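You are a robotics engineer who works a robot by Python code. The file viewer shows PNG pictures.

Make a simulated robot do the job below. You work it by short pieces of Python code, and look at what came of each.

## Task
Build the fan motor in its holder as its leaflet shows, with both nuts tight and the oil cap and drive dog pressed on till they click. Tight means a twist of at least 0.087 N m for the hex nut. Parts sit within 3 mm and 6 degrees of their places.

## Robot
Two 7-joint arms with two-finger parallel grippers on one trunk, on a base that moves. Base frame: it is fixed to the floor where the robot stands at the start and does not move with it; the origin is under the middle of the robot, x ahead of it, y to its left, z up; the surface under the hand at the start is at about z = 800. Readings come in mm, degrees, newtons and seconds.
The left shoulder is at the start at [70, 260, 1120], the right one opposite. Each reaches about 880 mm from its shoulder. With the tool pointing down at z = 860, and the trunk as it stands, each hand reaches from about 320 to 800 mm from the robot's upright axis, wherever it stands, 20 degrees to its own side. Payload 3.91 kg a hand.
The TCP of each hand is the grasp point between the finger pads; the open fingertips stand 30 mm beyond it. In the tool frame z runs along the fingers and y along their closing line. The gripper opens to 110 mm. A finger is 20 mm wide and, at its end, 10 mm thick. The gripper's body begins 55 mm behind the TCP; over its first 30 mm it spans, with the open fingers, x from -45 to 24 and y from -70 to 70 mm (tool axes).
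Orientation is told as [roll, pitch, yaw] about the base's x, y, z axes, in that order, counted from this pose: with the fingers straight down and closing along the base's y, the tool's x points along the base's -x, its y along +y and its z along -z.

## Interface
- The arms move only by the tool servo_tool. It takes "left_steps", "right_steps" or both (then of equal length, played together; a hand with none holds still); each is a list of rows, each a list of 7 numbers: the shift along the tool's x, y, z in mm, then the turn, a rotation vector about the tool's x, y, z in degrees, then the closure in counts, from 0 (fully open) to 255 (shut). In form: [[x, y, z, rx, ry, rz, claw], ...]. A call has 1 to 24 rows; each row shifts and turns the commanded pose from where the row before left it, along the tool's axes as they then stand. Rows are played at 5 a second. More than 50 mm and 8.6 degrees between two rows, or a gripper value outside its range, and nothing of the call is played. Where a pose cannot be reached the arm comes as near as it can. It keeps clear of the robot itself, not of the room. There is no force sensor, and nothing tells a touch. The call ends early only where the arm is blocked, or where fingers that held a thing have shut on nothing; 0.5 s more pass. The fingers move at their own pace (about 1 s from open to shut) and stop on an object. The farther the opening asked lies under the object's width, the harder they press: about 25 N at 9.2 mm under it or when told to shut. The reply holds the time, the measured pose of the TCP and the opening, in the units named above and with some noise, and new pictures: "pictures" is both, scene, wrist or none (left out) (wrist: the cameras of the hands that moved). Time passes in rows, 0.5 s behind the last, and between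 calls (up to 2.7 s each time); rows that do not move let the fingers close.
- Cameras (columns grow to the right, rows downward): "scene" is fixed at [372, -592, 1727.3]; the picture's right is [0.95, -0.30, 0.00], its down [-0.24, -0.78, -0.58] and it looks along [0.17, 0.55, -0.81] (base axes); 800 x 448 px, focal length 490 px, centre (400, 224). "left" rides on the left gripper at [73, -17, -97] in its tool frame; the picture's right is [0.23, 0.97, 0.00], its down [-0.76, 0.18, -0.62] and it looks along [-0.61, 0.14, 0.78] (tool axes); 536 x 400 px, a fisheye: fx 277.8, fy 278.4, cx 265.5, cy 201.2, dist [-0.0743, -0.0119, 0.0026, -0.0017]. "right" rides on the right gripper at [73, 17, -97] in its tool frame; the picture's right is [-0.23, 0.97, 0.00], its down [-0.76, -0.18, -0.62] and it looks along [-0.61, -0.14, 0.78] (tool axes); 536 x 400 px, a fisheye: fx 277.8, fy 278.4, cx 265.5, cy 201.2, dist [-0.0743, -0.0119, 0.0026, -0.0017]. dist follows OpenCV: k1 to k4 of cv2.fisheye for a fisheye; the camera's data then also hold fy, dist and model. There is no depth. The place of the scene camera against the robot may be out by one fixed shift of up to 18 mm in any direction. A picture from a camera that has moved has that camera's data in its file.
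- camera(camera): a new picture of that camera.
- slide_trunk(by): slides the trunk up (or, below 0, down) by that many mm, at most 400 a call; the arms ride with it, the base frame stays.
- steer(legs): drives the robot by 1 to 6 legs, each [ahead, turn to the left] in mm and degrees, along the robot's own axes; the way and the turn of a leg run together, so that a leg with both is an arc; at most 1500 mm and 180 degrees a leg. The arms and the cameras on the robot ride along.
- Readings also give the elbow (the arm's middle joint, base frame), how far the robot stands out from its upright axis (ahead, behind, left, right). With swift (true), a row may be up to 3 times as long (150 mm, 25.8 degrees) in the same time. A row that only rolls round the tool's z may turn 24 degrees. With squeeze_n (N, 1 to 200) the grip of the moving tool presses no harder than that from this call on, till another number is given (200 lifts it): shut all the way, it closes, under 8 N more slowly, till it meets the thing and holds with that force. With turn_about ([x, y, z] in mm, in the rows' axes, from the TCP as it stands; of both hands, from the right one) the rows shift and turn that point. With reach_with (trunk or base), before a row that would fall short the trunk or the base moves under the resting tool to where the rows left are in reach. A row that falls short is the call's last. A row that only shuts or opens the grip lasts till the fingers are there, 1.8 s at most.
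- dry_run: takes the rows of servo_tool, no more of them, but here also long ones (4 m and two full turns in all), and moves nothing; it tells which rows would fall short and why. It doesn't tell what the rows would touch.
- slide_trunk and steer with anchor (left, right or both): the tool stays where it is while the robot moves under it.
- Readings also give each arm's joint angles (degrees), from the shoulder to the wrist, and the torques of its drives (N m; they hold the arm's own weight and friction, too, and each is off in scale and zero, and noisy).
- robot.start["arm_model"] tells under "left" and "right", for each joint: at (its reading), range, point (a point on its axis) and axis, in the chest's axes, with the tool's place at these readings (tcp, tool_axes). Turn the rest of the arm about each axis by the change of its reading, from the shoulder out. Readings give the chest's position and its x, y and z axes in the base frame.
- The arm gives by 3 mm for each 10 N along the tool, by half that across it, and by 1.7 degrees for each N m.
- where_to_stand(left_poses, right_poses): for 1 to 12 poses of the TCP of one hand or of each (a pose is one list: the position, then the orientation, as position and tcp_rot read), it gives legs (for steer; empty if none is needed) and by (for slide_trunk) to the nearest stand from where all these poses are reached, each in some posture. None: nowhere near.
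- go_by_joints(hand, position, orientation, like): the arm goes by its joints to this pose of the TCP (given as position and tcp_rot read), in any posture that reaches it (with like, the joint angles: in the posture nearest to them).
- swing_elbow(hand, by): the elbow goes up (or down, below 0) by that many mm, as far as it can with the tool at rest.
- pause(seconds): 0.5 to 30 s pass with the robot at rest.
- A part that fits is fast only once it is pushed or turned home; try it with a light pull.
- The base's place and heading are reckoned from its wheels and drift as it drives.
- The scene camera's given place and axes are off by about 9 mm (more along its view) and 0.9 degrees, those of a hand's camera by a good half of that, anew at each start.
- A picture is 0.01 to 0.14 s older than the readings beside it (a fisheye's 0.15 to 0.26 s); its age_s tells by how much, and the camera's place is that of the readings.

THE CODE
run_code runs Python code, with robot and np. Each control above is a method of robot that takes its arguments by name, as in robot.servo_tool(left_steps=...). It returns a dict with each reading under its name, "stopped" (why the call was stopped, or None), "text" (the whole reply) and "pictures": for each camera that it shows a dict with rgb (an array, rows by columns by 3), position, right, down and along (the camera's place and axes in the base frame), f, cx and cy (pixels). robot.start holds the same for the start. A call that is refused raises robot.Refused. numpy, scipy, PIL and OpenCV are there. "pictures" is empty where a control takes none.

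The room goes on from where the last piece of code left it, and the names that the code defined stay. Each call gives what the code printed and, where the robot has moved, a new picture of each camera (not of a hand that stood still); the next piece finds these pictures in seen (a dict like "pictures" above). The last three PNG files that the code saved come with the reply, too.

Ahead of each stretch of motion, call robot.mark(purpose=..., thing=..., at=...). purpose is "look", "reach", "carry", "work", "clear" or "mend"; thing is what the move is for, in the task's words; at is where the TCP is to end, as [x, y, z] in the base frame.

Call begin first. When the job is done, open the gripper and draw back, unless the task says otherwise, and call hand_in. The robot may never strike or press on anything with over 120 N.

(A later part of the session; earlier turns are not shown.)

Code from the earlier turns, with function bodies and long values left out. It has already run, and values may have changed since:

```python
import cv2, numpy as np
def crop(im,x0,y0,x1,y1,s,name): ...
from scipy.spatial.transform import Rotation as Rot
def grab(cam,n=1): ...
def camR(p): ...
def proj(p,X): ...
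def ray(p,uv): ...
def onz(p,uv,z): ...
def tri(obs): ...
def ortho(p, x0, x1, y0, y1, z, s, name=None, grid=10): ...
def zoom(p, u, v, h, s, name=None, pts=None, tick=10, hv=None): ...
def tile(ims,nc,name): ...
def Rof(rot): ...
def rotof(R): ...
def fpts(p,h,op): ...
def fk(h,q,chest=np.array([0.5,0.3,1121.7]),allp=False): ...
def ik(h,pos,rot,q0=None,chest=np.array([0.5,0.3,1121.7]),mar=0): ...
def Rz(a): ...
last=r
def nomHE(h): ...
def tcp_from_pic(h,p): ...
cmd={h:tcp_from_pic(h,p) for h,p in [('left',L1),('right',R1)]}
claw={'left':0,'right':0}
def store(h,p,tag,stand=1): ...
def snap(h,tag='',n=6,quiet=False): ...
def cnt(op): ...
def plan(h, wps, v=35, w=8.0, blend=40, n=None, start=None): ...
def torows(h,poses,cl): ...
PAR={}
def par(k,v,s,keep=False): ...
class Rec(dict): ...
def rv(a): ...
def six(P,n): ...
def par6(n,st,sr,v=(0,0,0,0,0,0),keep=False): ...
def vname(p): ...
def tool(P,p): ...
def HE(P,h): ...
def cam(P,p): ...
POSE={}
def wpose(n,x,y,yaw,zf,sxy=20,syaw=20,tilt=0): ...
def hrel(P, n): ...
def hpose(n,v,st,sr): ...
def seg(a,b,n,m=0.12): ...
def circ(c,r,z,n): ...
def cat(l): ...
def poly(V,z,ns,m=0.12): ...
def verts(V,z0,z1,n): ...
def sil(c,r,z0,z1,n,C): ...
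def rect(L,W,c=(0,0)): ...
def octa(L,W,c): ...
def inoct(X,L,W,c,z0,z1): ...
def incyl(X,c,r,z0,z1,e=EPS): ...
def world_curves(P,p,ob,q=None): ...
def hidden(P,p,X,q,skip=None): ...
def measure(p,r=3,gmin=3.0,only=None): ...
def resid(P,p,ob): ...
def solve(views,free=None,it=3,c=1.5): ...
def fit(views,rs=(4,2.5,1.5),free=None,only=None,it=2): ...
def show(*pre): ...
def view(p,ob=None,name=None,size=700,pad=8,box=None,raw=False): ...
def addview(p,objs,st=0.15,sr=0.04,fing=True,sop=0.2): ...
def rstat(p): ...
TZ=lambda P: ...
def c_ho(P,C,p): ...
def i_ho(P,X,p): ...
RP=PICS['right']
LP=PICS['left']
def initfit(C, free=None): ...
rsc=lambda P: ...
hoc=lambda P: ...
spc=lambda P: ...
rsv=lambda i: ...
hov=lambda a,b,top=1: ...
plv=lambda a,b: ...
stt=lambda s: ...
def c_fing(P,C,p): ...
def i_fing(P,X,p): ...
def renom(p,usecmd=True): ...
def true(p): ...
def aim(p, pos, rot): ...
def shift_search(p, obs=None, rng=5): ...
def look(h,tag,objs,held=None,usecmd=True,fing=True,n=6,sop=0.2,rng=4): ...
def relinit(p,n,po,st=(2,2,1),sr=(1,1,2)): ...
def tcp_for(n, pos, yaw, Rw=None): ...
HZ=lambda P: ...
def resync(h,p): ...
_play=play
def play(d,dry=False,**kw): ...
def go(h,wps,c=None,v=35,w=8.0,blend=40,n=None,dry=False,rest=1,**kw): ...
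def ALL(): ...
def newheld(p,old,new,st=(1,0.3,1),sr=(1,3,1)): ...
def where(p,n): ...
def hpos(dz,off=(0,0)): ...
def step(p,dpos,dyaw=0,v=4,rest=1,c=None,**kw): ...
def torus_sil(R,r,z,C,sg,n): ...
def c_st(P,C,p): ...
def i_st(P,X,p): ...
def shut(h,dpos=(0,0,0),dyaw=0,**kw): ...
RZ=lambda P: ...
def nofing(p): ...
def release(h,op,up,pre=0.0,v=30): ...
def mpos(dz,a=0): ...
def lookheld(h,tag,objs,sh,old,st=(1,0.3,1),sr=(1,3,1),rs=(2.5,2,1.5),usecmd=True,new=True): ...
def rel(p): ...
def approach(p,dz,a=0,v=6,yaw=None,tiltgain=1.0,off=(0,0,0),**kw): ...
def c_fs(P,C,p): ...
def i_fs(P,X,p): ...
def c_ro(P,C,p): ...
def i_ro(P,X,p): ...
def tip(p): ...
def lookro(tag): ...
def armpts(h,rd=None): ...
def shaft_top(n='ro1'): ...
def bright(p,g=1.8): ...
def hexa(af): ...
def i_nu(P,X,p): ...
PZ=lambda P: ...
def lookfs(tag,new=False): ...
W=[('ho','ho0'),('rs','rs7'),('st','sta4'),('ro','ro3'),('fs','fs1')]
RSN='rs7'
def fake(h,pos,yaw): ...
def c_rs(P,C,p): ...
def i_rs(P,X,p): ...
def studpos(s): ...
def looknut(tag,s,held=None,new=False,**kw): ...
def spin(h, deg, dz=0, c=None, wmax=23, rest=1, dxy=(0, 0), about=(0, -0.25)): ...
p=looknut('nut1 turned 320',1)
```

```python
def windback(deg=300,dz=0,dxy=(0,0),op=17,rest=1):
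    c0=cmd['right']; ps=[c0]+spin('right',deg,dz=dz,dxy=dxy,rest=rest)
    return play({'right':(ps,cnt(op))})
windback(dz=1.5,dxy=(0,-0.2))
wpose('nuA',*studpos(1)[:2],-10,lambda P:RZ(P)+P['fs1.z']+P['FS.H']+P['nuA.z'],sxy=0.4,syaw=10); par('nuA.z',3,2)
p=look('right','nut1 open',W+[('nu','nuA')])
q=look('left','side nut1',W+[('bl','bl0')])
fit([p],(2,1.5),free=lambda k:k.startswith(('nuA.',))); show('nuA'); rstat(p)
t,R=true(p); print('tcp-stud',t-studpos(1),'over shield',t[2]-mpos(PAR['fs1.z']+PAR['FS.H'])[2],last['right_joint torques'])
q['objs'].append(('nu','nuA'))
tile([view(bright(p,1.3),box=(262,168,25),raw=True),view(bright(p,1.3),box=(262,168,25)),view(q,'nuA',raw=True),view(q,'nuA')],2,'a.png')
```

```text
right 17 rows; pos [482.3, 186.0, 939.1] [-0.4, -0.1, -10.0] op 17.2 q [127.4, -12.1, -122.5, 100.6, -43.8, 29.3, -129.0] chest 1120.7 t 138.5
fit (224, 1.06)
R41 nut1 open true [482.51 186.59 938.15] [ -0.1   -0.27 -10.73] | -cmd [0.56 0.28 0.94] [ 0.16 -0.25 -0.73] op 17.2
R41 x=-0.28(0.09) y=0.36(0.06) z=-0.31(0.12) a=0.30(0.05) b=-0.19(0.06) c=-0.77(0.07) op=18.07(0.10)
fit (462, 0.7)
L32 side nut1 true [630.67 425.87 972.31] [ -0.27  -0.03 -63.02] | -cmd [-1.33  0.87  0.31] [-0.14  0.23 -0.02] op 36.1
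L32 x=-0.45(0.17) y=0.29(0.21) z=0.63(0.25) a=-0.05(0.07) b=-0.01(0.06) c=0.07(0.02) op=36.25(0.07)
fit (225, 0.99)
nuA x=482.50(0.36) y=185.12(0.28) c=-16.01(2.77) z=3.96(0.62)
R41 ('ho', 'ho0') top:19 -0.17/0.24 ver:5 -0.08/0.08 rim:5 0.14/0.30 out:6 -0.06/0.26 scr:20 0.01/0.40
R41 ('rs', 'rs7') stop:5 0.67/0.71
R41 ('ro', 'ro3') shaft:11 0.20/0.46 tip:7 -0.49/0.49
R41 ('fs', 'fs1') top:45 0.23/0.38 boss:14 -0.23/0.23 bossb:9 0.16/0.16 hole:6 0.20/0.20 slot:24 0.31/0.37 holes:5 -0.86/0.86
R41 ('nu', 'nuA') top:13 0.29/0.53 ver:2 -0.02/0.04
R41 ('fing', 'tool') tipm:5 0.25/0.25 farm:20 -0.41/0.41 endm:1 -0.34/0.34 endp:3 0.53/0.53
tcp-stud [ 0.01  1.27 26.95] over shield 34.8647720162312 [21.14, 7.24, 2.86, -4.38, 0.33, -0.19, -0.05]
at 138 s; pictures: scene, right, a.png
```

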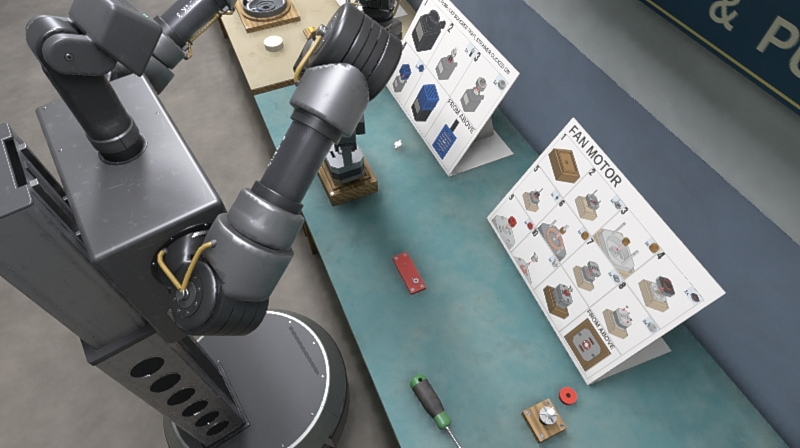

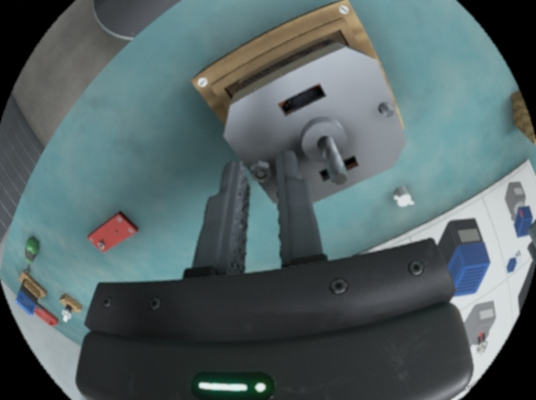

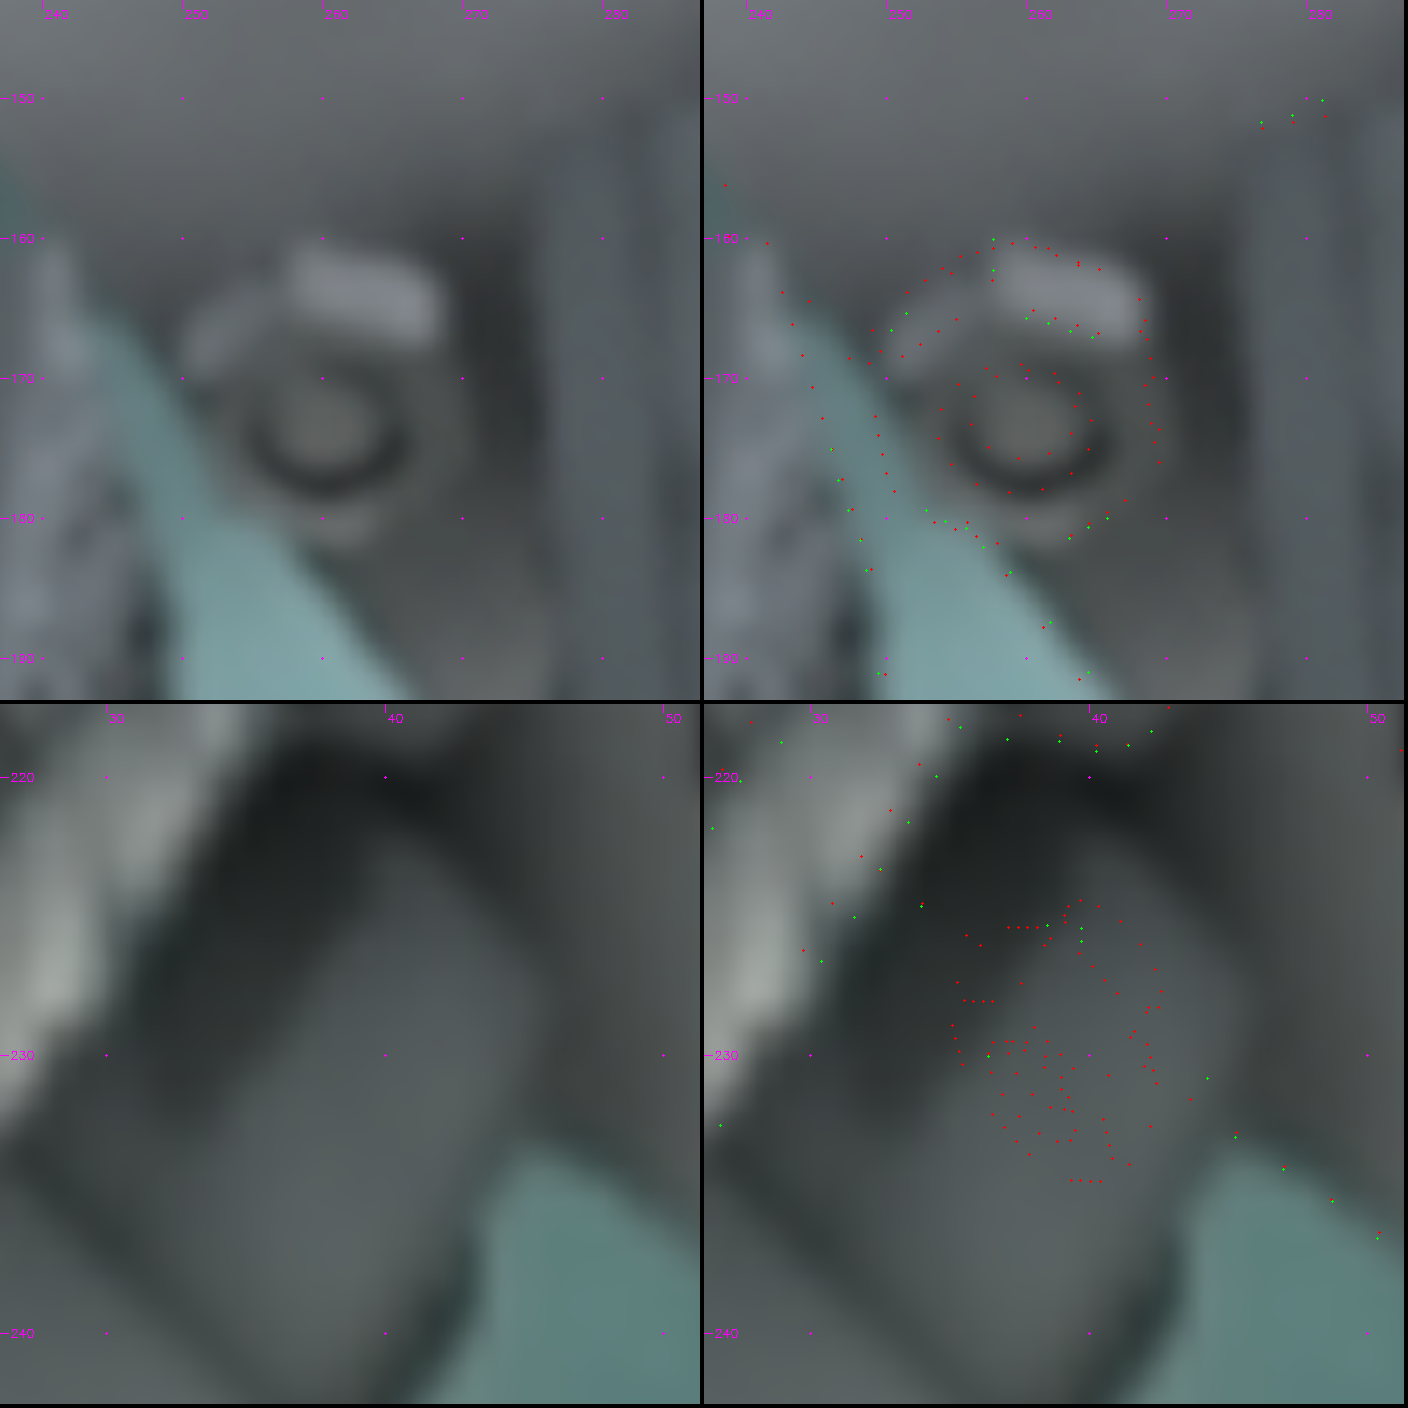

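```python
def stroke(deg=300,dz=-0.85,pre=(0,0,0),dyaw=0,dxy=(0,0)):
    c0=cmd['right']; a=(c0[0]+np.array(pre,float),Rz(dyaw)@c0[1]); cmd['right']=a
    ps=spin('right',-deg,dz=dz,dxy=dxy); cmd['right']=c0
    mv=np.linalg.norm(pre)>0 or dyaw!=0
    return play({'right':(([a] if mv else [])+[a,a]+ps,([claw['right']] if mv else [])+[255])})
stroke(pre=(-0.1,-0.7,0),dxy=(0,0.3))
p=looknut('nut1 turned 620',1)
tile([view(bright(p,1.4),box=(262,168,25),raw=True),view(bright(RP[40],1.4),box=(262,168,25),raw=True)],2,'a.png')
```

```text
right 19 rows; pos [484.0, 186.0, 938.0] [-0.1, -0.1, 49.8] op 9.2 q [114.0, -6.9, -104.3, 98.1, -69.5, 21.1, 163.0] chest 1118.9 t 142.8
fit (239, 0.59)
R42 nut1 turned 620 true [482.   185.   937.39] [-0.31 -0.04 49.86] | -cmd [ 0.15 -0.91  1.02] [ 0.13 -0.27 -0.13] op 9.2
R42 x=-1.07(0.08) y=-0.92(0.08) z=0.09(0.12) a=-0.19(0.05) b=-0.10(0.05) c=0.02(0.06) op=9.20(0.00)
nut-stud [-0.05 -0.38 -5.36] tcp z over shield 34.1 tilt [-0.17 -0.27] tq [21.35, 5.34, 4.93, -2.47, -0.09, 0.1, -0.02]
at 143 s; pictures: scene, right, a.png
```

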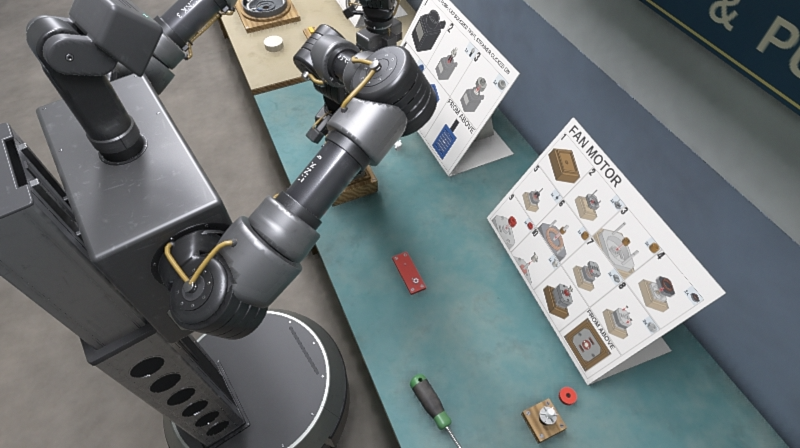

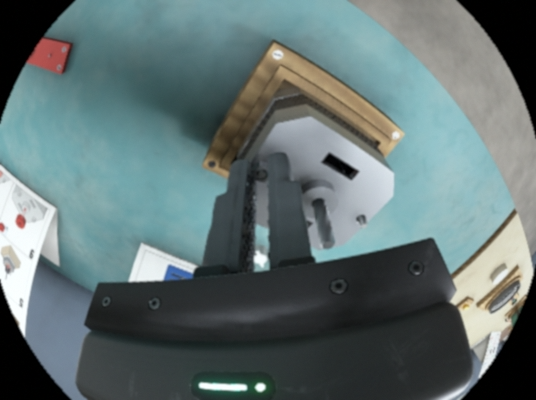

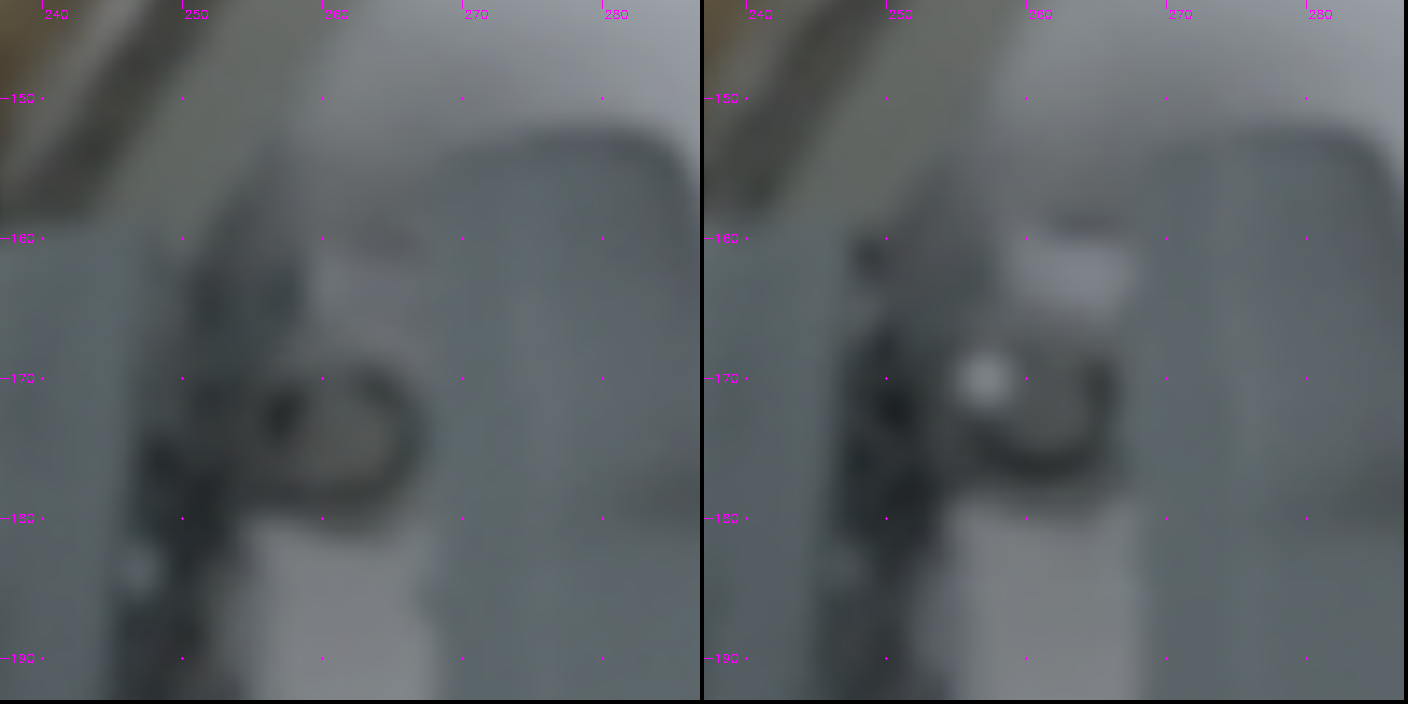

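```python
NS=[0]
def lookopen(tag,s,z0):
    NS[0]+=1; n='nuO%d'%NS[0]
    wpose(n,*studpos(s)[:2],rotof(cmd['right'][1])[2],lambda P,n=n:RZ(P)+P['fs1.z']+P['FS.H']+P[n+'.z'],sxy=0.4,syaw=10); par(n+'.z',z0,2)
    p=look('right',tag,W+[('nu',n)])
    fit([p],(2,1.5),free=lambda k:k.startswith((n+'.',))); show(n)
    t,R=true(p); print('tcp-stud',t-studpos(s),'over shield',t[2]-mpos(PAR['fs1.z']+PAR['FS.H'])[2],last['right_joint torques']); return p
windback(dz=0.7,dxy=(0,-0.2))
p=lookopen('nut1 open2',1,2.5)
stroke(dxy=(0,0.2))
p2=looknut('nut1 turned 920',1)
tile([view(bright(q,1.3),box=(262,168,25),raw=True,size=500) for q in (RP[41],p,p2)],3,'a.png')
```

```text
right 17 rows; pos [482.8, 185.9, 935.8] [0.0, -0.4, -9.7] op 17.1 q [128.1, -12.2, -123.7, 101.5, -41.9, 28.7, -128.3] chest 1121.2 t 146.9
fit (172, 1.53)
R43 nut1 open2 true [483.86 185.74 936.31] [ 0.08 -0.3  -9.89] | -cmd [ 2.01  0.03 -0.75] [ 0.33 -0.31  0.11] op 17.1
R43 x=1.38(0.12) y=-0.10(0.06) z=0.11(0.17) a=0.13(0.07) b=-0.04(0.08) c=-0.14(0.09) op=18.03(0.10)
fit (179, 1.43)
nuO1 x=482.70(0.36) y=185.94(0.26) c=-11.87(3.60) z=2.22(0.64)
tcp-stud [ 1.36  0.42 25.11] over shield 33.0266488390472 [21.31, 7.01, 2.81, -4.56, 0.48, -0.28, -0.04]
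right 18 rows; pos [482.7, 186.2, 935.9] [-0.1, -0.2, 49.7] op 9.3 q [112.2, -6.6, -102.2, 97.7, -72.3, 19.7, 162.4] chest 1120.9 t 150.9
fit (139, 1.65)
R44 nut1 turned 920 true [479.41 184.69 935.58] [-0.34 -0.03 50.06] | -cmd [-2.43 -1.23 -0.63] [ 0.11 -0.28  0.06] op 9.3
R44 x=-3.78(0.14) y=-0.92(0.14) z=-0.63(0.21) a=-0.22(0.08) b=-0.02(0.08) c=0.37(0.09) op=9.30(0.00)
nut-stud [-2.63 -0.71 -7.17] tcp z over shield 32.3 tilt [-0.19 -0.28] tq [21.92, 5.24, 5.03, -2.36, -0.1, -0.11, -0.04]
at 151 s; pictures: scene, a.png
```

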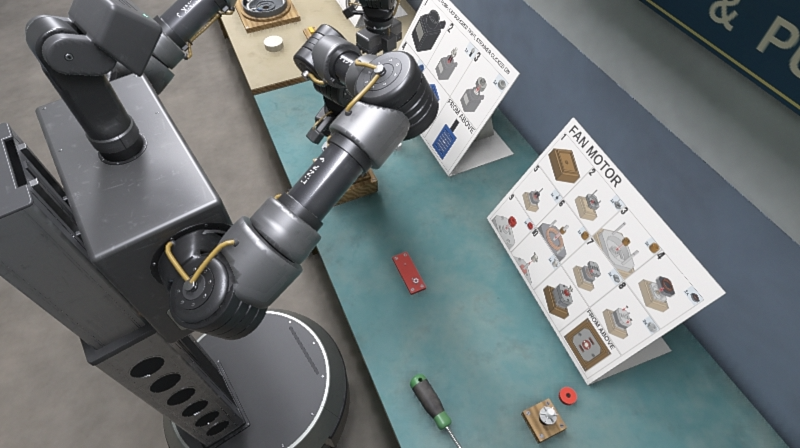

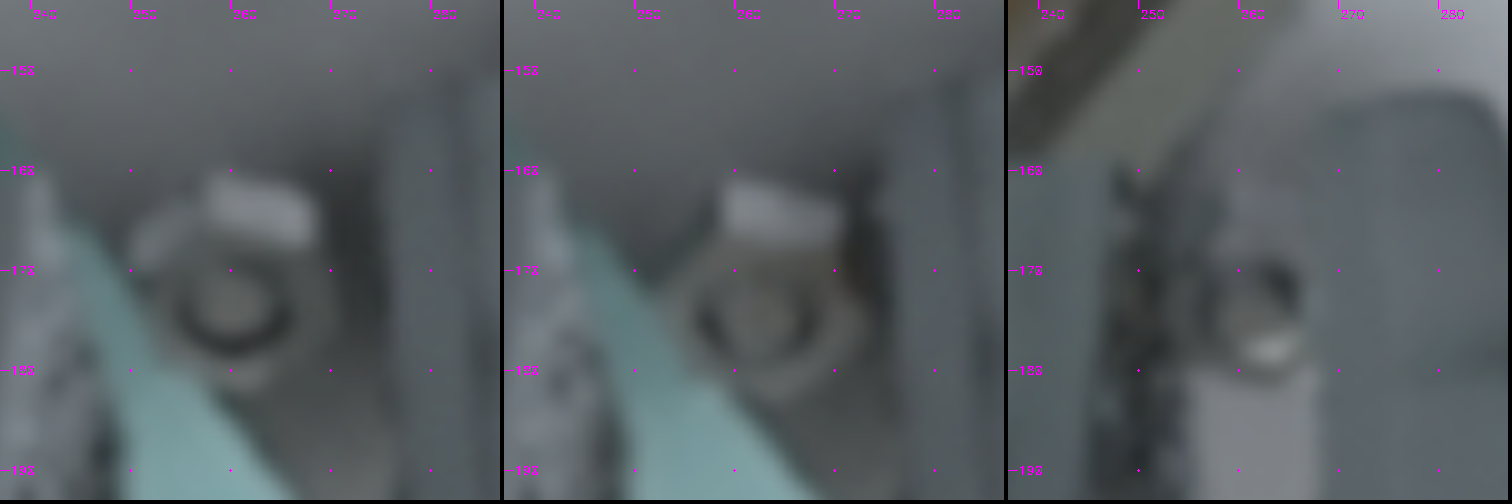

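```python
MS=[7]
def newmotor():
    global W,RSN,FSN
    MS[0]+=1; k=MS[0]; old=dict(W)
    for sh,pre,zf,s in [('rs','mrs',RZ,0.6),('st','mst',lambda P:RZ(P)+P['RS.H']+P['sta1.z'],0.7),('ro','mro',lambda P:RZ(P)+P['ro1.z'],0.7),('fs','mfs',lambda P:RZ(P)+P['fs1.z'],1.0)]:
        o=old[sh]; wpose(pre+str(k),PAR[o+'.x'],PAR[o+'.y'],PAR[o+'.c'],zf,sxy=s,syaw=0 if sh=='ro' else 1.5*s)
    W=[('ho','ho0')]+[(sh,'m'+sh+str(k)) for sh in ('rs','st','ro','fs')]+[o for o in W if o[0] not in('ho','rs','st','ro','fs')]
    RSN='mrs%d'%k; FSN='mfs%d'%k
def refit(p,extra=[]):
    v=vname(p); newmotor(); fg=('fing','tool') in p['objs']
    addview(p,W+extra,[0.7,0.7,1.2],0.12,fing=fg)
    d=shift_search(p,[('ho','ho0')],3); PAR[v+'.x']-=d[0]; PAR[v+'.y']-=d[1]
    fit([p],(2.5,2),free=lambda k:k.startswith(v+'.'),only=['ho0'])
    d=shift_search(p,[('fs',FSN)],2)
    for o in W[1:5]: PAR[o[1]+'.x']+=d[0]; PAR[o[1]+'.y']+=d[1]
    c=PAR[FSN+'.c']
    fit([p],(3.5,2.5),free=lambda k:k.startswith((FSN+'.',)),only=[FSN])
    for n in (RSN,W[2][1]): PAR[n+'.c']+=PAR[FSN+'.c']-c
    fit([p],(2,1.5),free=lambda k:k.startswith((v+'.',)+tuple(o[1]+'.' for o in W[1:5])))
    show(v,*[o[1] for o in W[1:5]])
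    t,R=true(p); print('true',t,rotof(R),'-cmd',t-p['cmd'][0],'over shield',round(t[2]-mpos(PAR['fs1.z']+PAR['FS.H'])[2],2))
def studpos(s):
    a=mpos(PAR['RS.sz'],39*s); t,R=POSE[FSN](PAR,None); b=t+R@[39*s,0,0]; a[:2]=0.4*a[:2]+0.6*b[:2]; return a
for q in RP[40:45]:
    refit(q); print('   stud',studpos(1),'tcp-stud',true(q)[0]-studpos(1))
tile([view(RP[43],'ho'),view(RP[44],'ho')],2,'a.png')
```

```text
fit (95, 0.46)
fit (196, 0.59)
fit (222, 0.53)
R40 x=-0.52(0.17) y=-0.87(0.16) z=0.60(0.15) a=0.17(0.08) b=0.02(0.09) c=0.12(0.06) op=9.30(0.00)
mrs8 x=478.37(0.23) y=224.02(0.23) c=-83.42(0.27)
mst8 x=478.23(0.00) y=225.04(0.00) c=-83.44(0.00)
mro8 x=479.53(0.28) y=224.69(0.34) c=0.00(0.00)
mfs8 x=478.56(0.13) y=223.93(0.14) c=-83.42(0.15)
true [482.92 185.88 937.74] [-0.07 -0.06 49.83] -cmd [ 0.97 -0.64  2.03] over shield 34.46
   stud [482.95 185.22 911.2 ] tcp-stud [-0.03  0.66 26.55]
fit (54, 1.02)
fit (169, 1.0)
fit (232, 0.86)
R41 x=-0.14(0.18) y=0.71(0.20) z=-0.12(0.13) a=0.19(0.09) b=-0.12(0.09) c=-0.44(0.09) op=18.06(0.10)
mrs9 x=478.29(0.21) y=224.30(0.21) c=-82.80(0.20)
mst9 x=478.23(0.00) y=225.54(0.00) c=-82.57(0.00)
mro9 x=478.89(0.25) y=224.95(0.19) c=0.00(0.00)
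mfs9 x=478.40(0.17) y=224.11(0.15) c=-82.54(0.14)
true [482.65 186.94 938.34] [ -0.22  -0.22 -10.4 ] -cmd [0.7  0.63 1.13] over shield 35.05
   stud [483.35 185.51 911.2 ] tcp-stud [-0.7   1.43 27.14]
fit (127, 0.42)
fit (230, 0.46)
fit (252, 0.47)
R42 x=-0.85(0.16) y=-1.24(0.16) z=-0.11(0.16) a=-0.08(0.08) b=-0.01(0.08) c=0.07(0.06) op=9.20(0.00)
mrs10 x=478.42(0.22) y=223.63(0.23) c=-83.18(0.26)
mst10 x=478.27(0.70) y=225.25(0.46) c=-82.34(0.97)
mro10 x=478.97(0.25) y=224.31(0.32) c=0.00(0.00)
mfs10 x=478.55(0.12) y=223.59(0.14) c=-83.50(0.15)
true [482.22 184.67 937.19] [-0.17 -0.07 49.92] -cmd [ 0.38 -1.24  0.82] over shield 33.9
   stud [483.   184.87 911.2 ] tcp-stud [-0.77 -0.19 25.99]
fit (39, 2.81)
fit (156, 1.4)
fit (219, 0.9)
R43 x=0.81(0.21) y=0.62(0.21) z=0.53(0.14) a=0.15(0.09) b=0.01(0.09) c=-0.18(0.10) op=17.98(0.10)
mrs11 x=477.77(0.26) y=224.89(0.23) c=-80.14(0.29)
mst11 x=478.27(0.41) y=225.25(0.70) c=-82.26(0.92)
mro11 x=478.51(0.26) y=225.32(0.21) c=0.00(0.00)
mfs11 x=477.99(0.19) y=224.59(0.17) c=-80.09(0.15)
true [483.28 186.46 936.73] [ 0.09 -0.24 -9.93] -cmd [ 1.44  0.74 -0.33] over shield 33.45
   stud [484.6  186.29 911.2 ] tcp-stud [-1.31  0.17 25.53]
fit (79, 1.82)
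fit (149, 2.38)
fit (166, 1.58)
R44 x=-3.01(0.22) y=-0.77(0.20) z=-0.71(0.23) a=-0.24(0.09) b=-0.02(0.10) c=0.31(0.09) op=9.30(0.00)
mrs12 x=478.66(0.21) y=224.61(0.24) c=-81.07(0.31)
mst12 x=480.11(0.38) y=225.14(0.66) c=-83.10(1.02)
mro12 x=479.79(0.30) y=223.95(0.34) c=0.00(0.00)
mfs12 x=479.85(0.19) y=223.13(0.20) c=-84.00(0.35)
true [480.19 184.84 935.5 ] [-0.35 -0.02 50.  ] -cmd [-1.66 -1.08 -0.71] over shield 32.22
   stud [484.24 185.04 911.2 ] tcp-stud [-4.05 -0.21 24.31]
at 151 s; pictures: a.png
```

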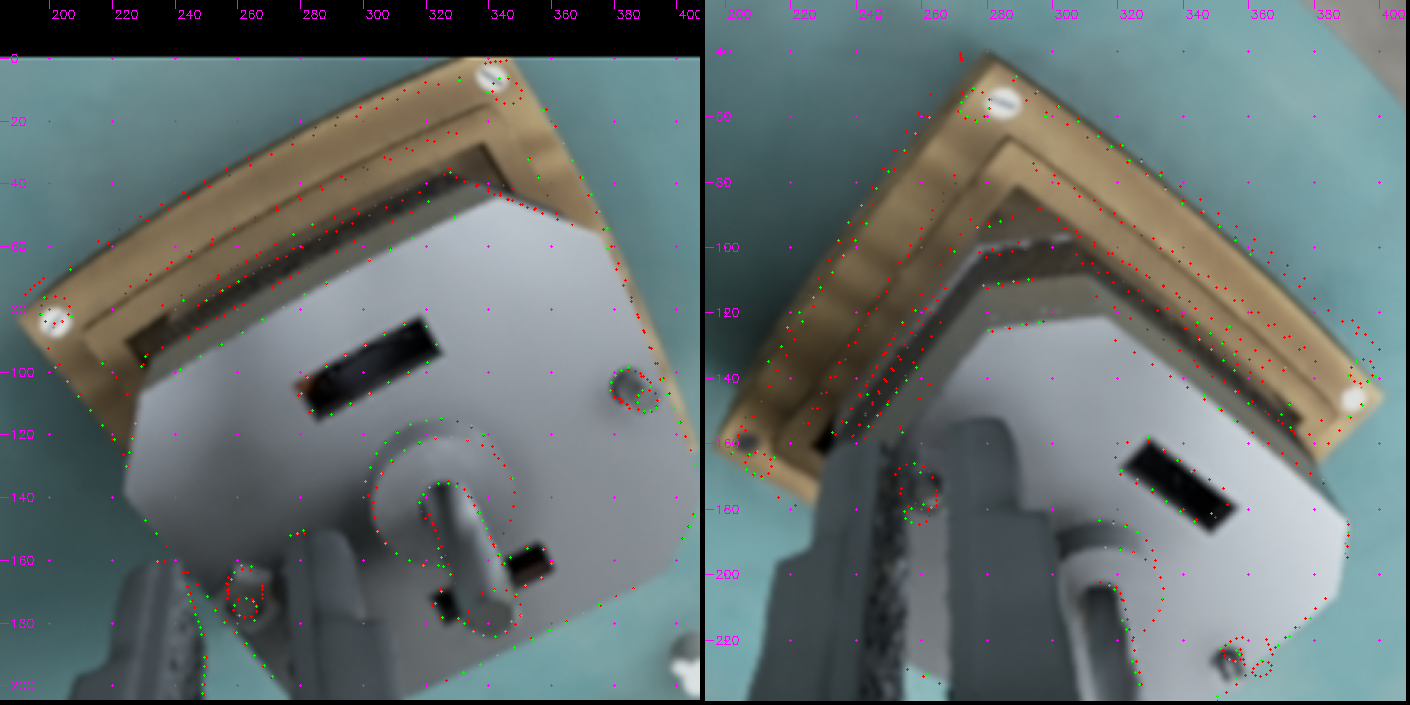

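```python
W=[('ho','ho0'),('rs','mrs10'),('st','mst8'),('ro','mro10'),('fs','mfs10')]; RSN='mrs10'; FSN='mfs10'
def look(h,tag,objs,held=None,usecmd=True,fing=True,n=6,sop=0.2,rng=4,p=None,yaws=(0,)):
    if p is None: p=snap(h,tag,n,quiet=True); renom(p,usecmd)
    addview(p,list(objs)+([held] if held else []),[0.7,0.7,1.3],[0.12,0.12,0.12 if len(yaws)==1 else 5],fing=fing,sop=sop); v=vname(p)
    best=None
    for y in yaws:
        for k in 'xyzab': PAR[v+'.'+k]=0
        PAR[v+'.c']=y
        d=shift_search(p,objs,rng if len(yaws)==1 else 2); PAR[v+'.x']-=d[0]; PAR[v+'.y']-=d[1]
        for r in (2.5,2,1.5):
            measure(p,r,only=[o[1] for o in objs]+['tool']); o_=solve([p],lambda k:k.startswith(v+'.'),2,c=max(1.2,r*.9))
        sc=o_[0]/(1+o_[1])
        if best is None or sc>best[0]: best=(sc,o_,{k:PAR[k] for k in PAR if k.startswith(v+'.')},dict(p['M']))
        if o_[1]<0.75 and o_[0]>190: break
    PAR.update(best[2]); p['M']=best[3]
    t,R=true(p); print(v,tag,best[1],'true',t,rotof(R),'| -cmd',t-p['cmd'][0],np.degrees(Rot.from_matrix(R@p['cmd'][1].T).as_rotvec()),'op',p['op'],'age',p['age_s'])
    return p
for i in (41,43,44):
    q=look('right','',W,p=RP[i],fing=False,yaws=(0,-2,2,-4,4,-6,6)); t=true(q)[0]; print('  tcp-stud',t-studpos(1),'over shield',t[2]-mpos(PAR['fs1.z']+PAR['FS.H'])[2])
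q=look('left','side',W+[('bl','bl0')])
```

```text
R41  (202, 0.66) true [482.23 186.29 938.21] [ -0.11  -0.34 -11.24] | -cmd [ 0.28 -0.02  1.  ] [ 0.13 -0.32 -1.24] op 17.2 age 0.214
  tcp-stud [-0.77  1.42 27.02] over shield 34.9299477556234
R43  (218, 0.73) true [481.64 185.33 936.73] [ -0.14  -0.43 -13.29] | -cmd [-0.21 -0.39 -0.34] [ 0.08 -0.41 -3.29] op 17.1 age 0.224
  tcp-stud [-1.36  0.46 25.53] over shield 33.44403875503531
R44  (225, 0.64) true [482.43 184.98 935.82] [-0.13 -0.09 55.6 ] | -cmd [ 0.58 -0.93 -0.39] [ 0.29 -0.14  5.6 ] op 9.3 age 0.228
  tcp-stud [-0.57  0.12 24.62] over shield 32.539433744210214
L33 side (472, 0.72) true [630.92 426.1  972.14] [ -0.3    0.02 -63.  ] | -cmd [-1.08  1.1   0.14] [-0.12  0.28  0.  ] op 36.1 age 0.228
at 151 s; pictures: none, as the robot has not moved
```

```python
YS=(0,-2,2,-4,4,-6,6)
def looknut(tag,s,op=False,z0=1):
    n=None
    if op:
        NS[0]+=1; n='nuO%d'%NS[0]
        wpose(n,*studpos(s)[:2],rotof(cmd['right'][1])[2],lambda P,n=n:RZ(P)+P['fs1.z']+P['FS.H']+P[n+'.z'],sxy=0.4,syaw=15); par(n+'.z',z0,2)
    p=look('right',tag,W,held=('nu',n) if op else None,fing=False,yaws=YS)
    if op: fit([p],(2,1.5),free=lambda k:k.startswith((n+'.',)),only=[n]); show(n)
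    t,R=true(p); p['d']=t-studpos(s); p['os']=t[2]-mpos(PAR['fs1.z']+PAR['FS.H'])[2]
    print('tcp-stud',p['d'][:2],'over shield %.2f'%p['os'],'tq',last['right_joint torques']); return p
windback(dz=1.0,dxy=(0.5,-0.2),rest=2)
p=looknut('nut1 open3',1,True,1.4)
tile([view(bright(q,1.3),box=(262,168,25),raw=r_,size=500) for q,r_ in ((RP[43],1),(p,1),(p,0))],3,'a.png')
```

```text
right 18 rows; pos [482.6, 185.8, 936.9] [-0.1, 0.1, -9.9] op 17.2 q [127.7, -12.0, -123.2, 101.2, -42.6, 28.9, -128.5] chest 1121.1 t 155.2
R45 nut1 open3 (227, 0.56) true [481.5  185.25 937.21] [-0.24 -0.17 -9.85] | -cmd [-0.85 -0.47  0.  ] [ 0.03 -0.12  0.15] op 17.2 age 0.216
fit (255, 0.55)
nuO2 x=483.13(0.35) y=185.00(0.23) c=-12.21(2.32) z=1.78(0.63)
tcp-stud [-1.5   0.38] over shield 33.93 tq [20.58, 6.83, 3.15, -4.36, 0.36, -0.24, 0.01]
at 155 s; pictures: scene, right, a.png
```

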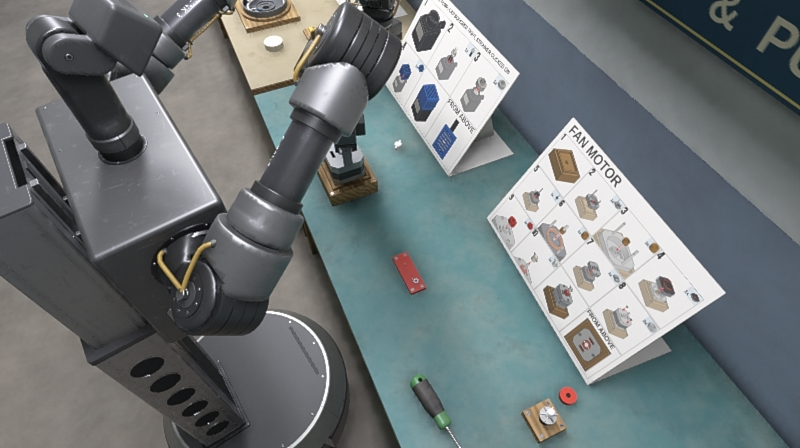

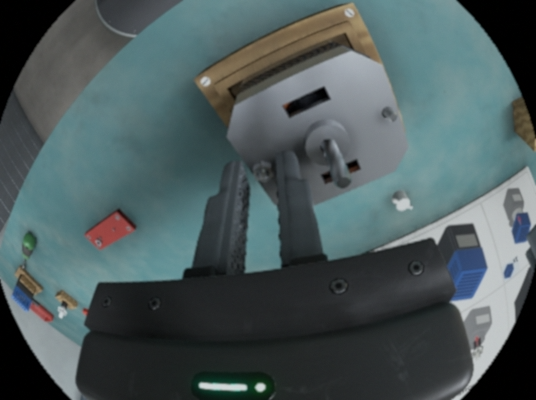

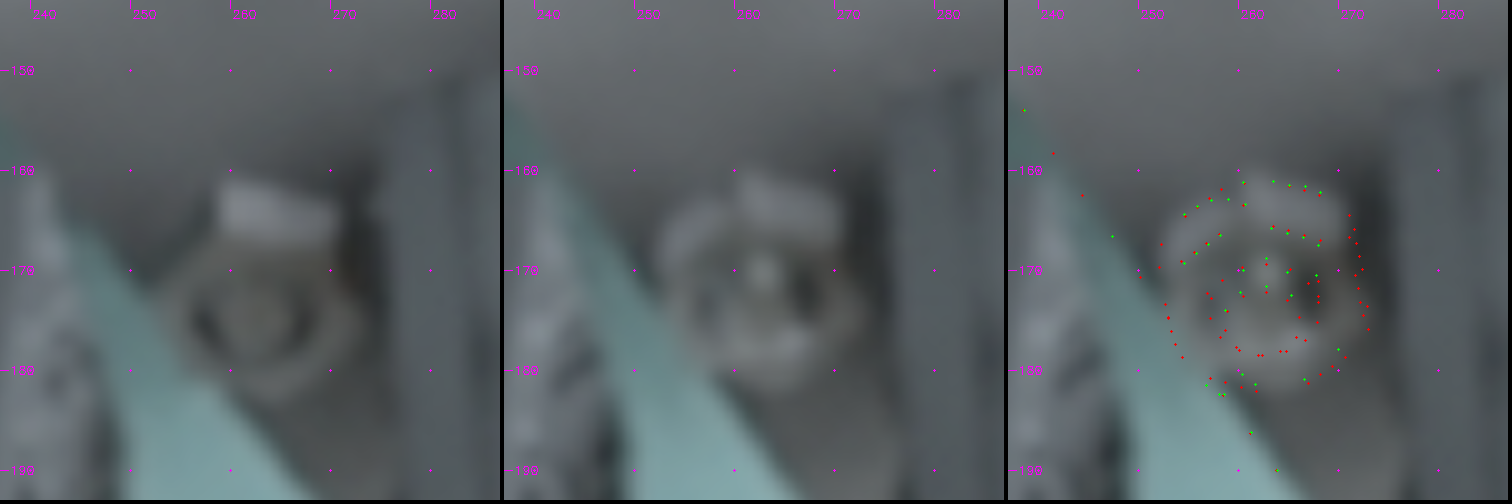

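```python
def stroke(deg=300,dz=-0.85,pre=(0,0,0),dyaw=0,dxy=(0,0),wmax=23,rest=1):
    c0=cmd['right']; a=(c0[0]+np.array(pre,float),Rz(dyaw)@c0[1]); cmd['right']=a
    ps=spin('right',-deg,dz=dz,dxy=dxy,wmax=wmax,rest=rest); cmd['right']=c0
    mv=np.linalg.norm(pre)>0 or dyaw!=0
    return play({'right':(([a] if mv else [])+[a,a]+ps,([claw['right']] if mv else [])+[255])})
stroke(pre=(0.9,0,0),dxy=(-0.7,0.2))
p=looknut('nut1 turned 1220',1)
tile([view(bright(q,1.3),box=(262,168,25),raw=True,size=500) for q in (RP[44],p)],3,'a.png')
```

```text
right 19 rows; pos [484.3, 186.6, 935.6] [0.0, 0.1, 49.5] op 9.1 q [111.6, -6.6, -101.7, 97.2, -73.1, 19.5, 162.0] chest 1121.4 t 159.6
R46 nut1 turned 1220 (217, 0.76) true [482.91 185.41 935.72] [-0.18 -0.1  53.09] | -cmd [ 0.36 -0.51 -0.64] [ 0.27 -0.19  3.09] op 9.1 age 0.221
tcp-stud [-0.09  0.54] over shield 32.44 tq [22.74, 3.87, 5.1, -1.78, -0.24, 0.49, -0.01]
at 160 s; pictures: scene, right, a.png
```

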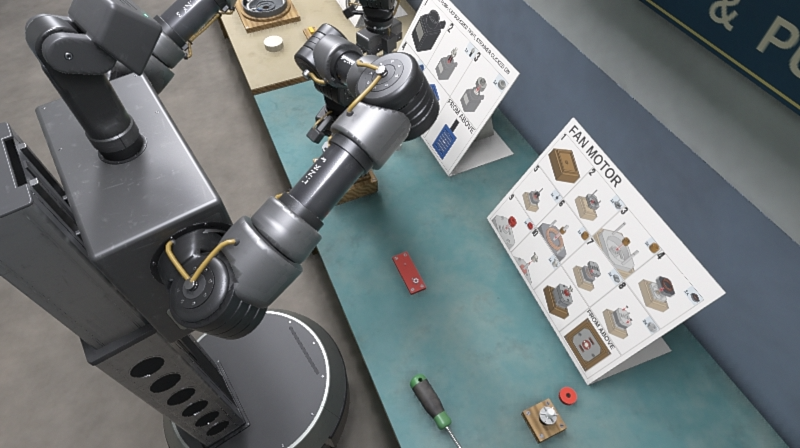

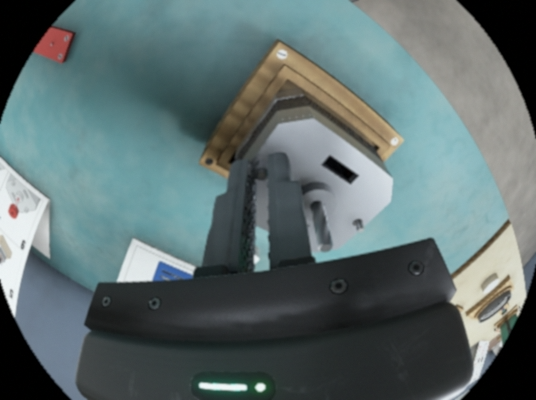

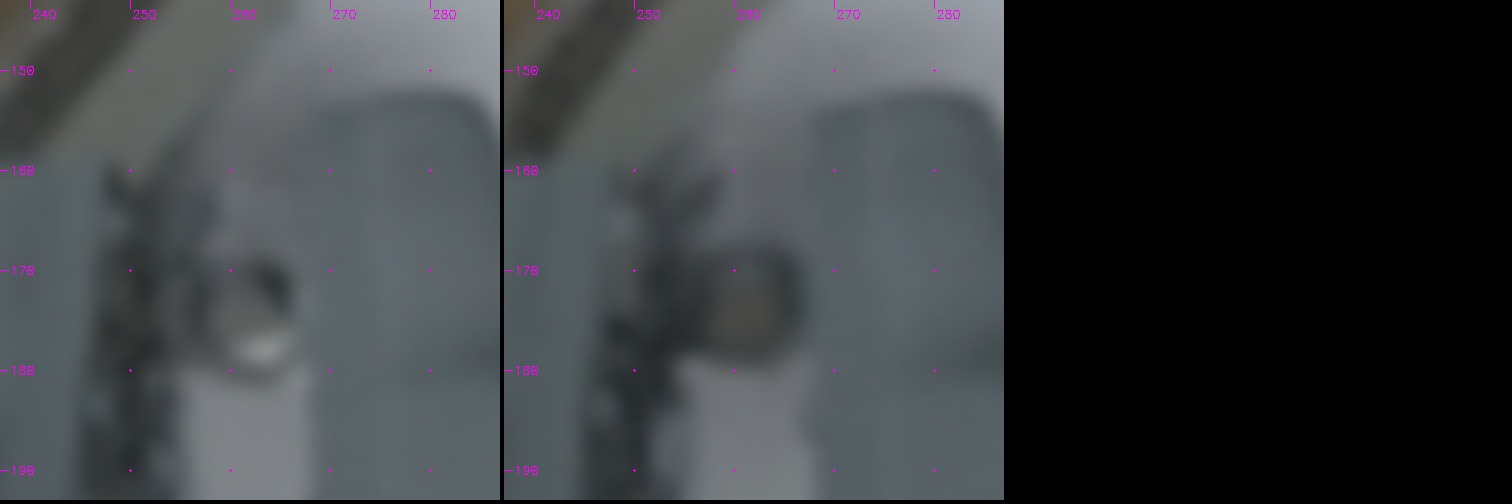

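```python
windback(dz=0.5,dxy=(0.6,-0.3),rest=2)
p=looknut('nut1 open4',1,True,0.6)
def twist(total,seg=45,dxy=(0,0)):
    done=0
    while done<total-1:
        d=min(seg,total-done)
        r=_play({'right':(spin('right',-d,dz=-d/360,dxy=np.array(dxy)*d/total,rest=0),255)}); done+=d
        print('   turned',done,'op',r['right_opening'],'tq',r['right_joint torques'],'yaw err %.1f'%((r['right_tcp_rot'][2]-rotof(cmd['right'][1])[2]+180)%360-180))
        if r['stopped'] or r['right_opening']>9.65 or abs(r['right_joint torques'][6]+0.03)>0.085: return done
    return None
shut('right',[0,0,float(np.clip(33.0-p['os'],-0.7,0.7))] if abs(33-p['os'])>0.4 else [0,0,0])
print(twist(300,dxy=(-0.7,0.2)))
p2=looknut('nut1 twisted',1)
tile([view(bright(q,1.3),box=(262,168,25),raw=True,size=500) for q in (p,p2)],3,'a.png')
```

```text
right 18 rows; pos [484.0, 183.8, 934.9] [-0.1, -0.2, -9.7] op 17.2 q [127.3, -12.1, -123.2, 101.2, -42.9, 28.4, -128.7] chest 1121.3 t 163.8
R47 nut1 open4 (223, 0.54) true [481.79 184.53 934.52] [ -0.07  -0.43 -10.  ] | -cmd [-1.36 -1.08 -2.35] [ 0.16 -0.41 -0.  ] op 17.2 age 0.226
fit (250, 0.56)
nuO3 x=483.14(0.35) y=184.99(0.23) c=-11.45(3.89) z=1.05(0.62)
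tcp-stud [-1.2  -0.33] over shield 31.23 tq [21.38, 7.1, 3.41, -4.22, 0.34, -0.19, 0.0]
right 2 rows; pos [484.5, 186.2, 936.3] [-0.1, -0.2, -9.8] op 9.4 q [127.4, -12.0, -123.1, 101.2, -42.9, 28.5, -128.7] chest 1121.3 t 164.5
right 3 rows; pos [484.4, 186.1, 936.2] [-0.2, -0.2, -55.1] op 9.4 q [123.0, -10.0, -117.2, 100.1, -52.0, 26.6, -86.7] chest 1121.3 t 165.9
   turned 45 op 9.4 tq [23.47, 6.81, 4.13, -4.65, 0.44, -0.37, -0.09] yaw err -0.1
right 3 rows; pos [484.3, 186.3, 936.1] [-0.1, -0.5, -100.3] op 9.4 q [119.5, -8.7, -112.3, 99.1, -59.2, 25.0, -44.0] chest 1120.9 t 166.9
   turned 90 op 9.4 tq [24.6, 7.53, 5.79, -5.27, 0.25, -0.71, -0.06] yaw err -0.3
right 3 rows; pos [484.4, 186.3, 936.1] [-0.1, -0.5, -145.1] op 9.4 q [115.2, -7.3, -106.5, 98.1, -66.8, 22.3, -1.6] chest 1120.9 t 167.8
   turned 135 op 9.4 tq [25.22, 6.79, 6.54, -4.71, 0.23, -0.66, -0.07] yaw err -0.1
right 3 rows; pos [484.4, 186.5, 936.0] [0.2, 0.2, 169.9] op 9.4 q [113.9, -7.0, -104.7, 98.0, -69.3, 21.1, 43.0] chest 1121.0 t 168.8
   turned 180 op 9.4 tq [25.0, 5.51, 5.95, -3.96, -0.14, -0.17, -0.07] yaw err -0.1
right 3 rows; pos [484.5, 186.6, 935.9] [0.0, 0.1, 124.9] op 9.4 q [113.0, -6.8, -103.5, 97.7, -70.7, 20.4, 87.6] chest 1121.0 t 169.9
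   turned 225 op 9.4 tq [22.93, 4.86, 5.42, -2.86, 0.0, 0.22, -0.02] yaw err -0.1
right 3 rows; pos [484.4, 186.6, 936.0] [0.0, 0.2, 80.0] op 10.1 q [113.9, -7.1, -104.7, 97.8, -69.2, 21.3, 132.7] chest 1120.5 t 170.8
   turned 270 op 10.1 tq [23.5, 5.45, 5.67, -3.63, 0.19, -0.69, 0.09] yaw err 0.0
270
R48 nut1 twisted (241, 0.89) true [482.56 184.23 935.58] [-0.51  0.15 84.16] | -cmd [ 0.04 -1.56 -1.23] [ 0.08 -0.47  4.17] op 10.1 age 0.234
tcp-stud [-0.44 -0.63] over shield 32.30 tq [23.5, 5.45, 5.67, -3.63, 0.19, -0.69, 0.09]
at 171 s; pictures: scene, right, a.png
```

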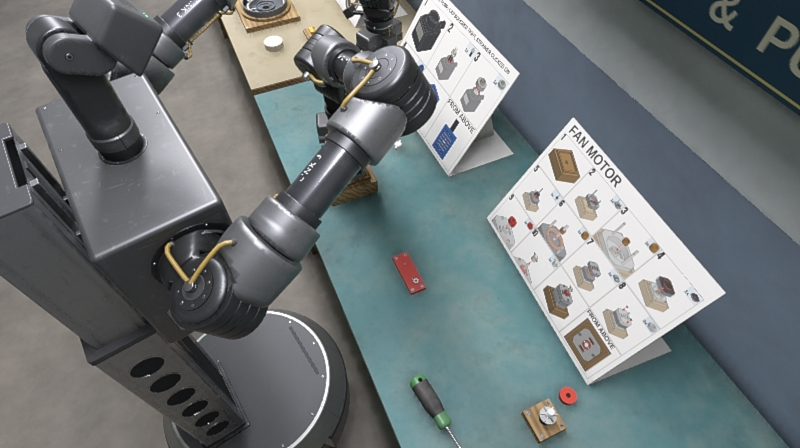

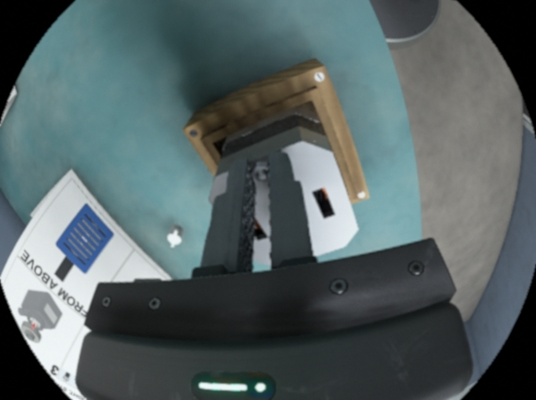

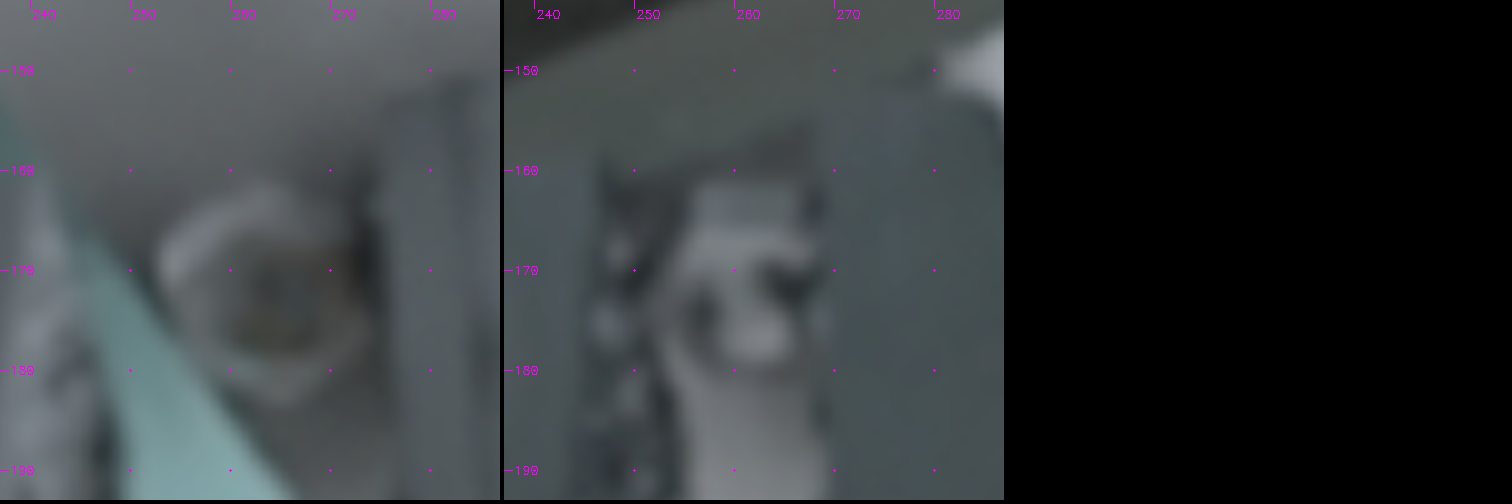

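```python
def tq(h='right',n=4):
    global last
    T=[]
    for _ in range(n):
        last=robot.pause(seconds=0.5); T.append(last[h+'_joint torques']+[last[h+'_opening']])
    T=np.array(T); print('j7',T[:,6],'mean',T.mean(0)); return T.mean(0)
b=[q['rd']['right_joint torques'][6] for q in RP[1:48]]+[q['rd']['right_joint torques'][6] for q in LP[2:]]; print('baseline',np.mean(b),np.std(b))
tq(n=4)
p=looknut('nut1 seated',1,True,0)
tile([view(bright(p,1.3),box=(262,168,25),raw=r_,size=600) for r_ in (1,0)],3,'a.png')
```

```text
baseline -0.03139240506329114 0.024377525300679947
j7 [-0.01 -0.02 -0.04 -0.02] mean [23.69  5.33  5.72 -3.69  0.36 -0.39 -0.02 10.1 ]
R49 nut1 seated (230, 0.66) true [482.43 184.5  935.74] [-0.41  0.14 80.  ] | -cmd [-0.09 -1.29 -1.07] [ 0.09 -0.38  0.  ] op 10.1 age 0.21
fit (248, 0.66)
nuO4 x=482.91(0.24) y=184.99(0.35) c=99.61(3.02) z=1.04(0.69)
tcp-stud [-0.56 -0.37] over shield 32.46 tq [23.76, 5.22, 5.69, -3.66, 0.37, -0.41, -0.02]
at 173 s; pictures: scene, a.png
```

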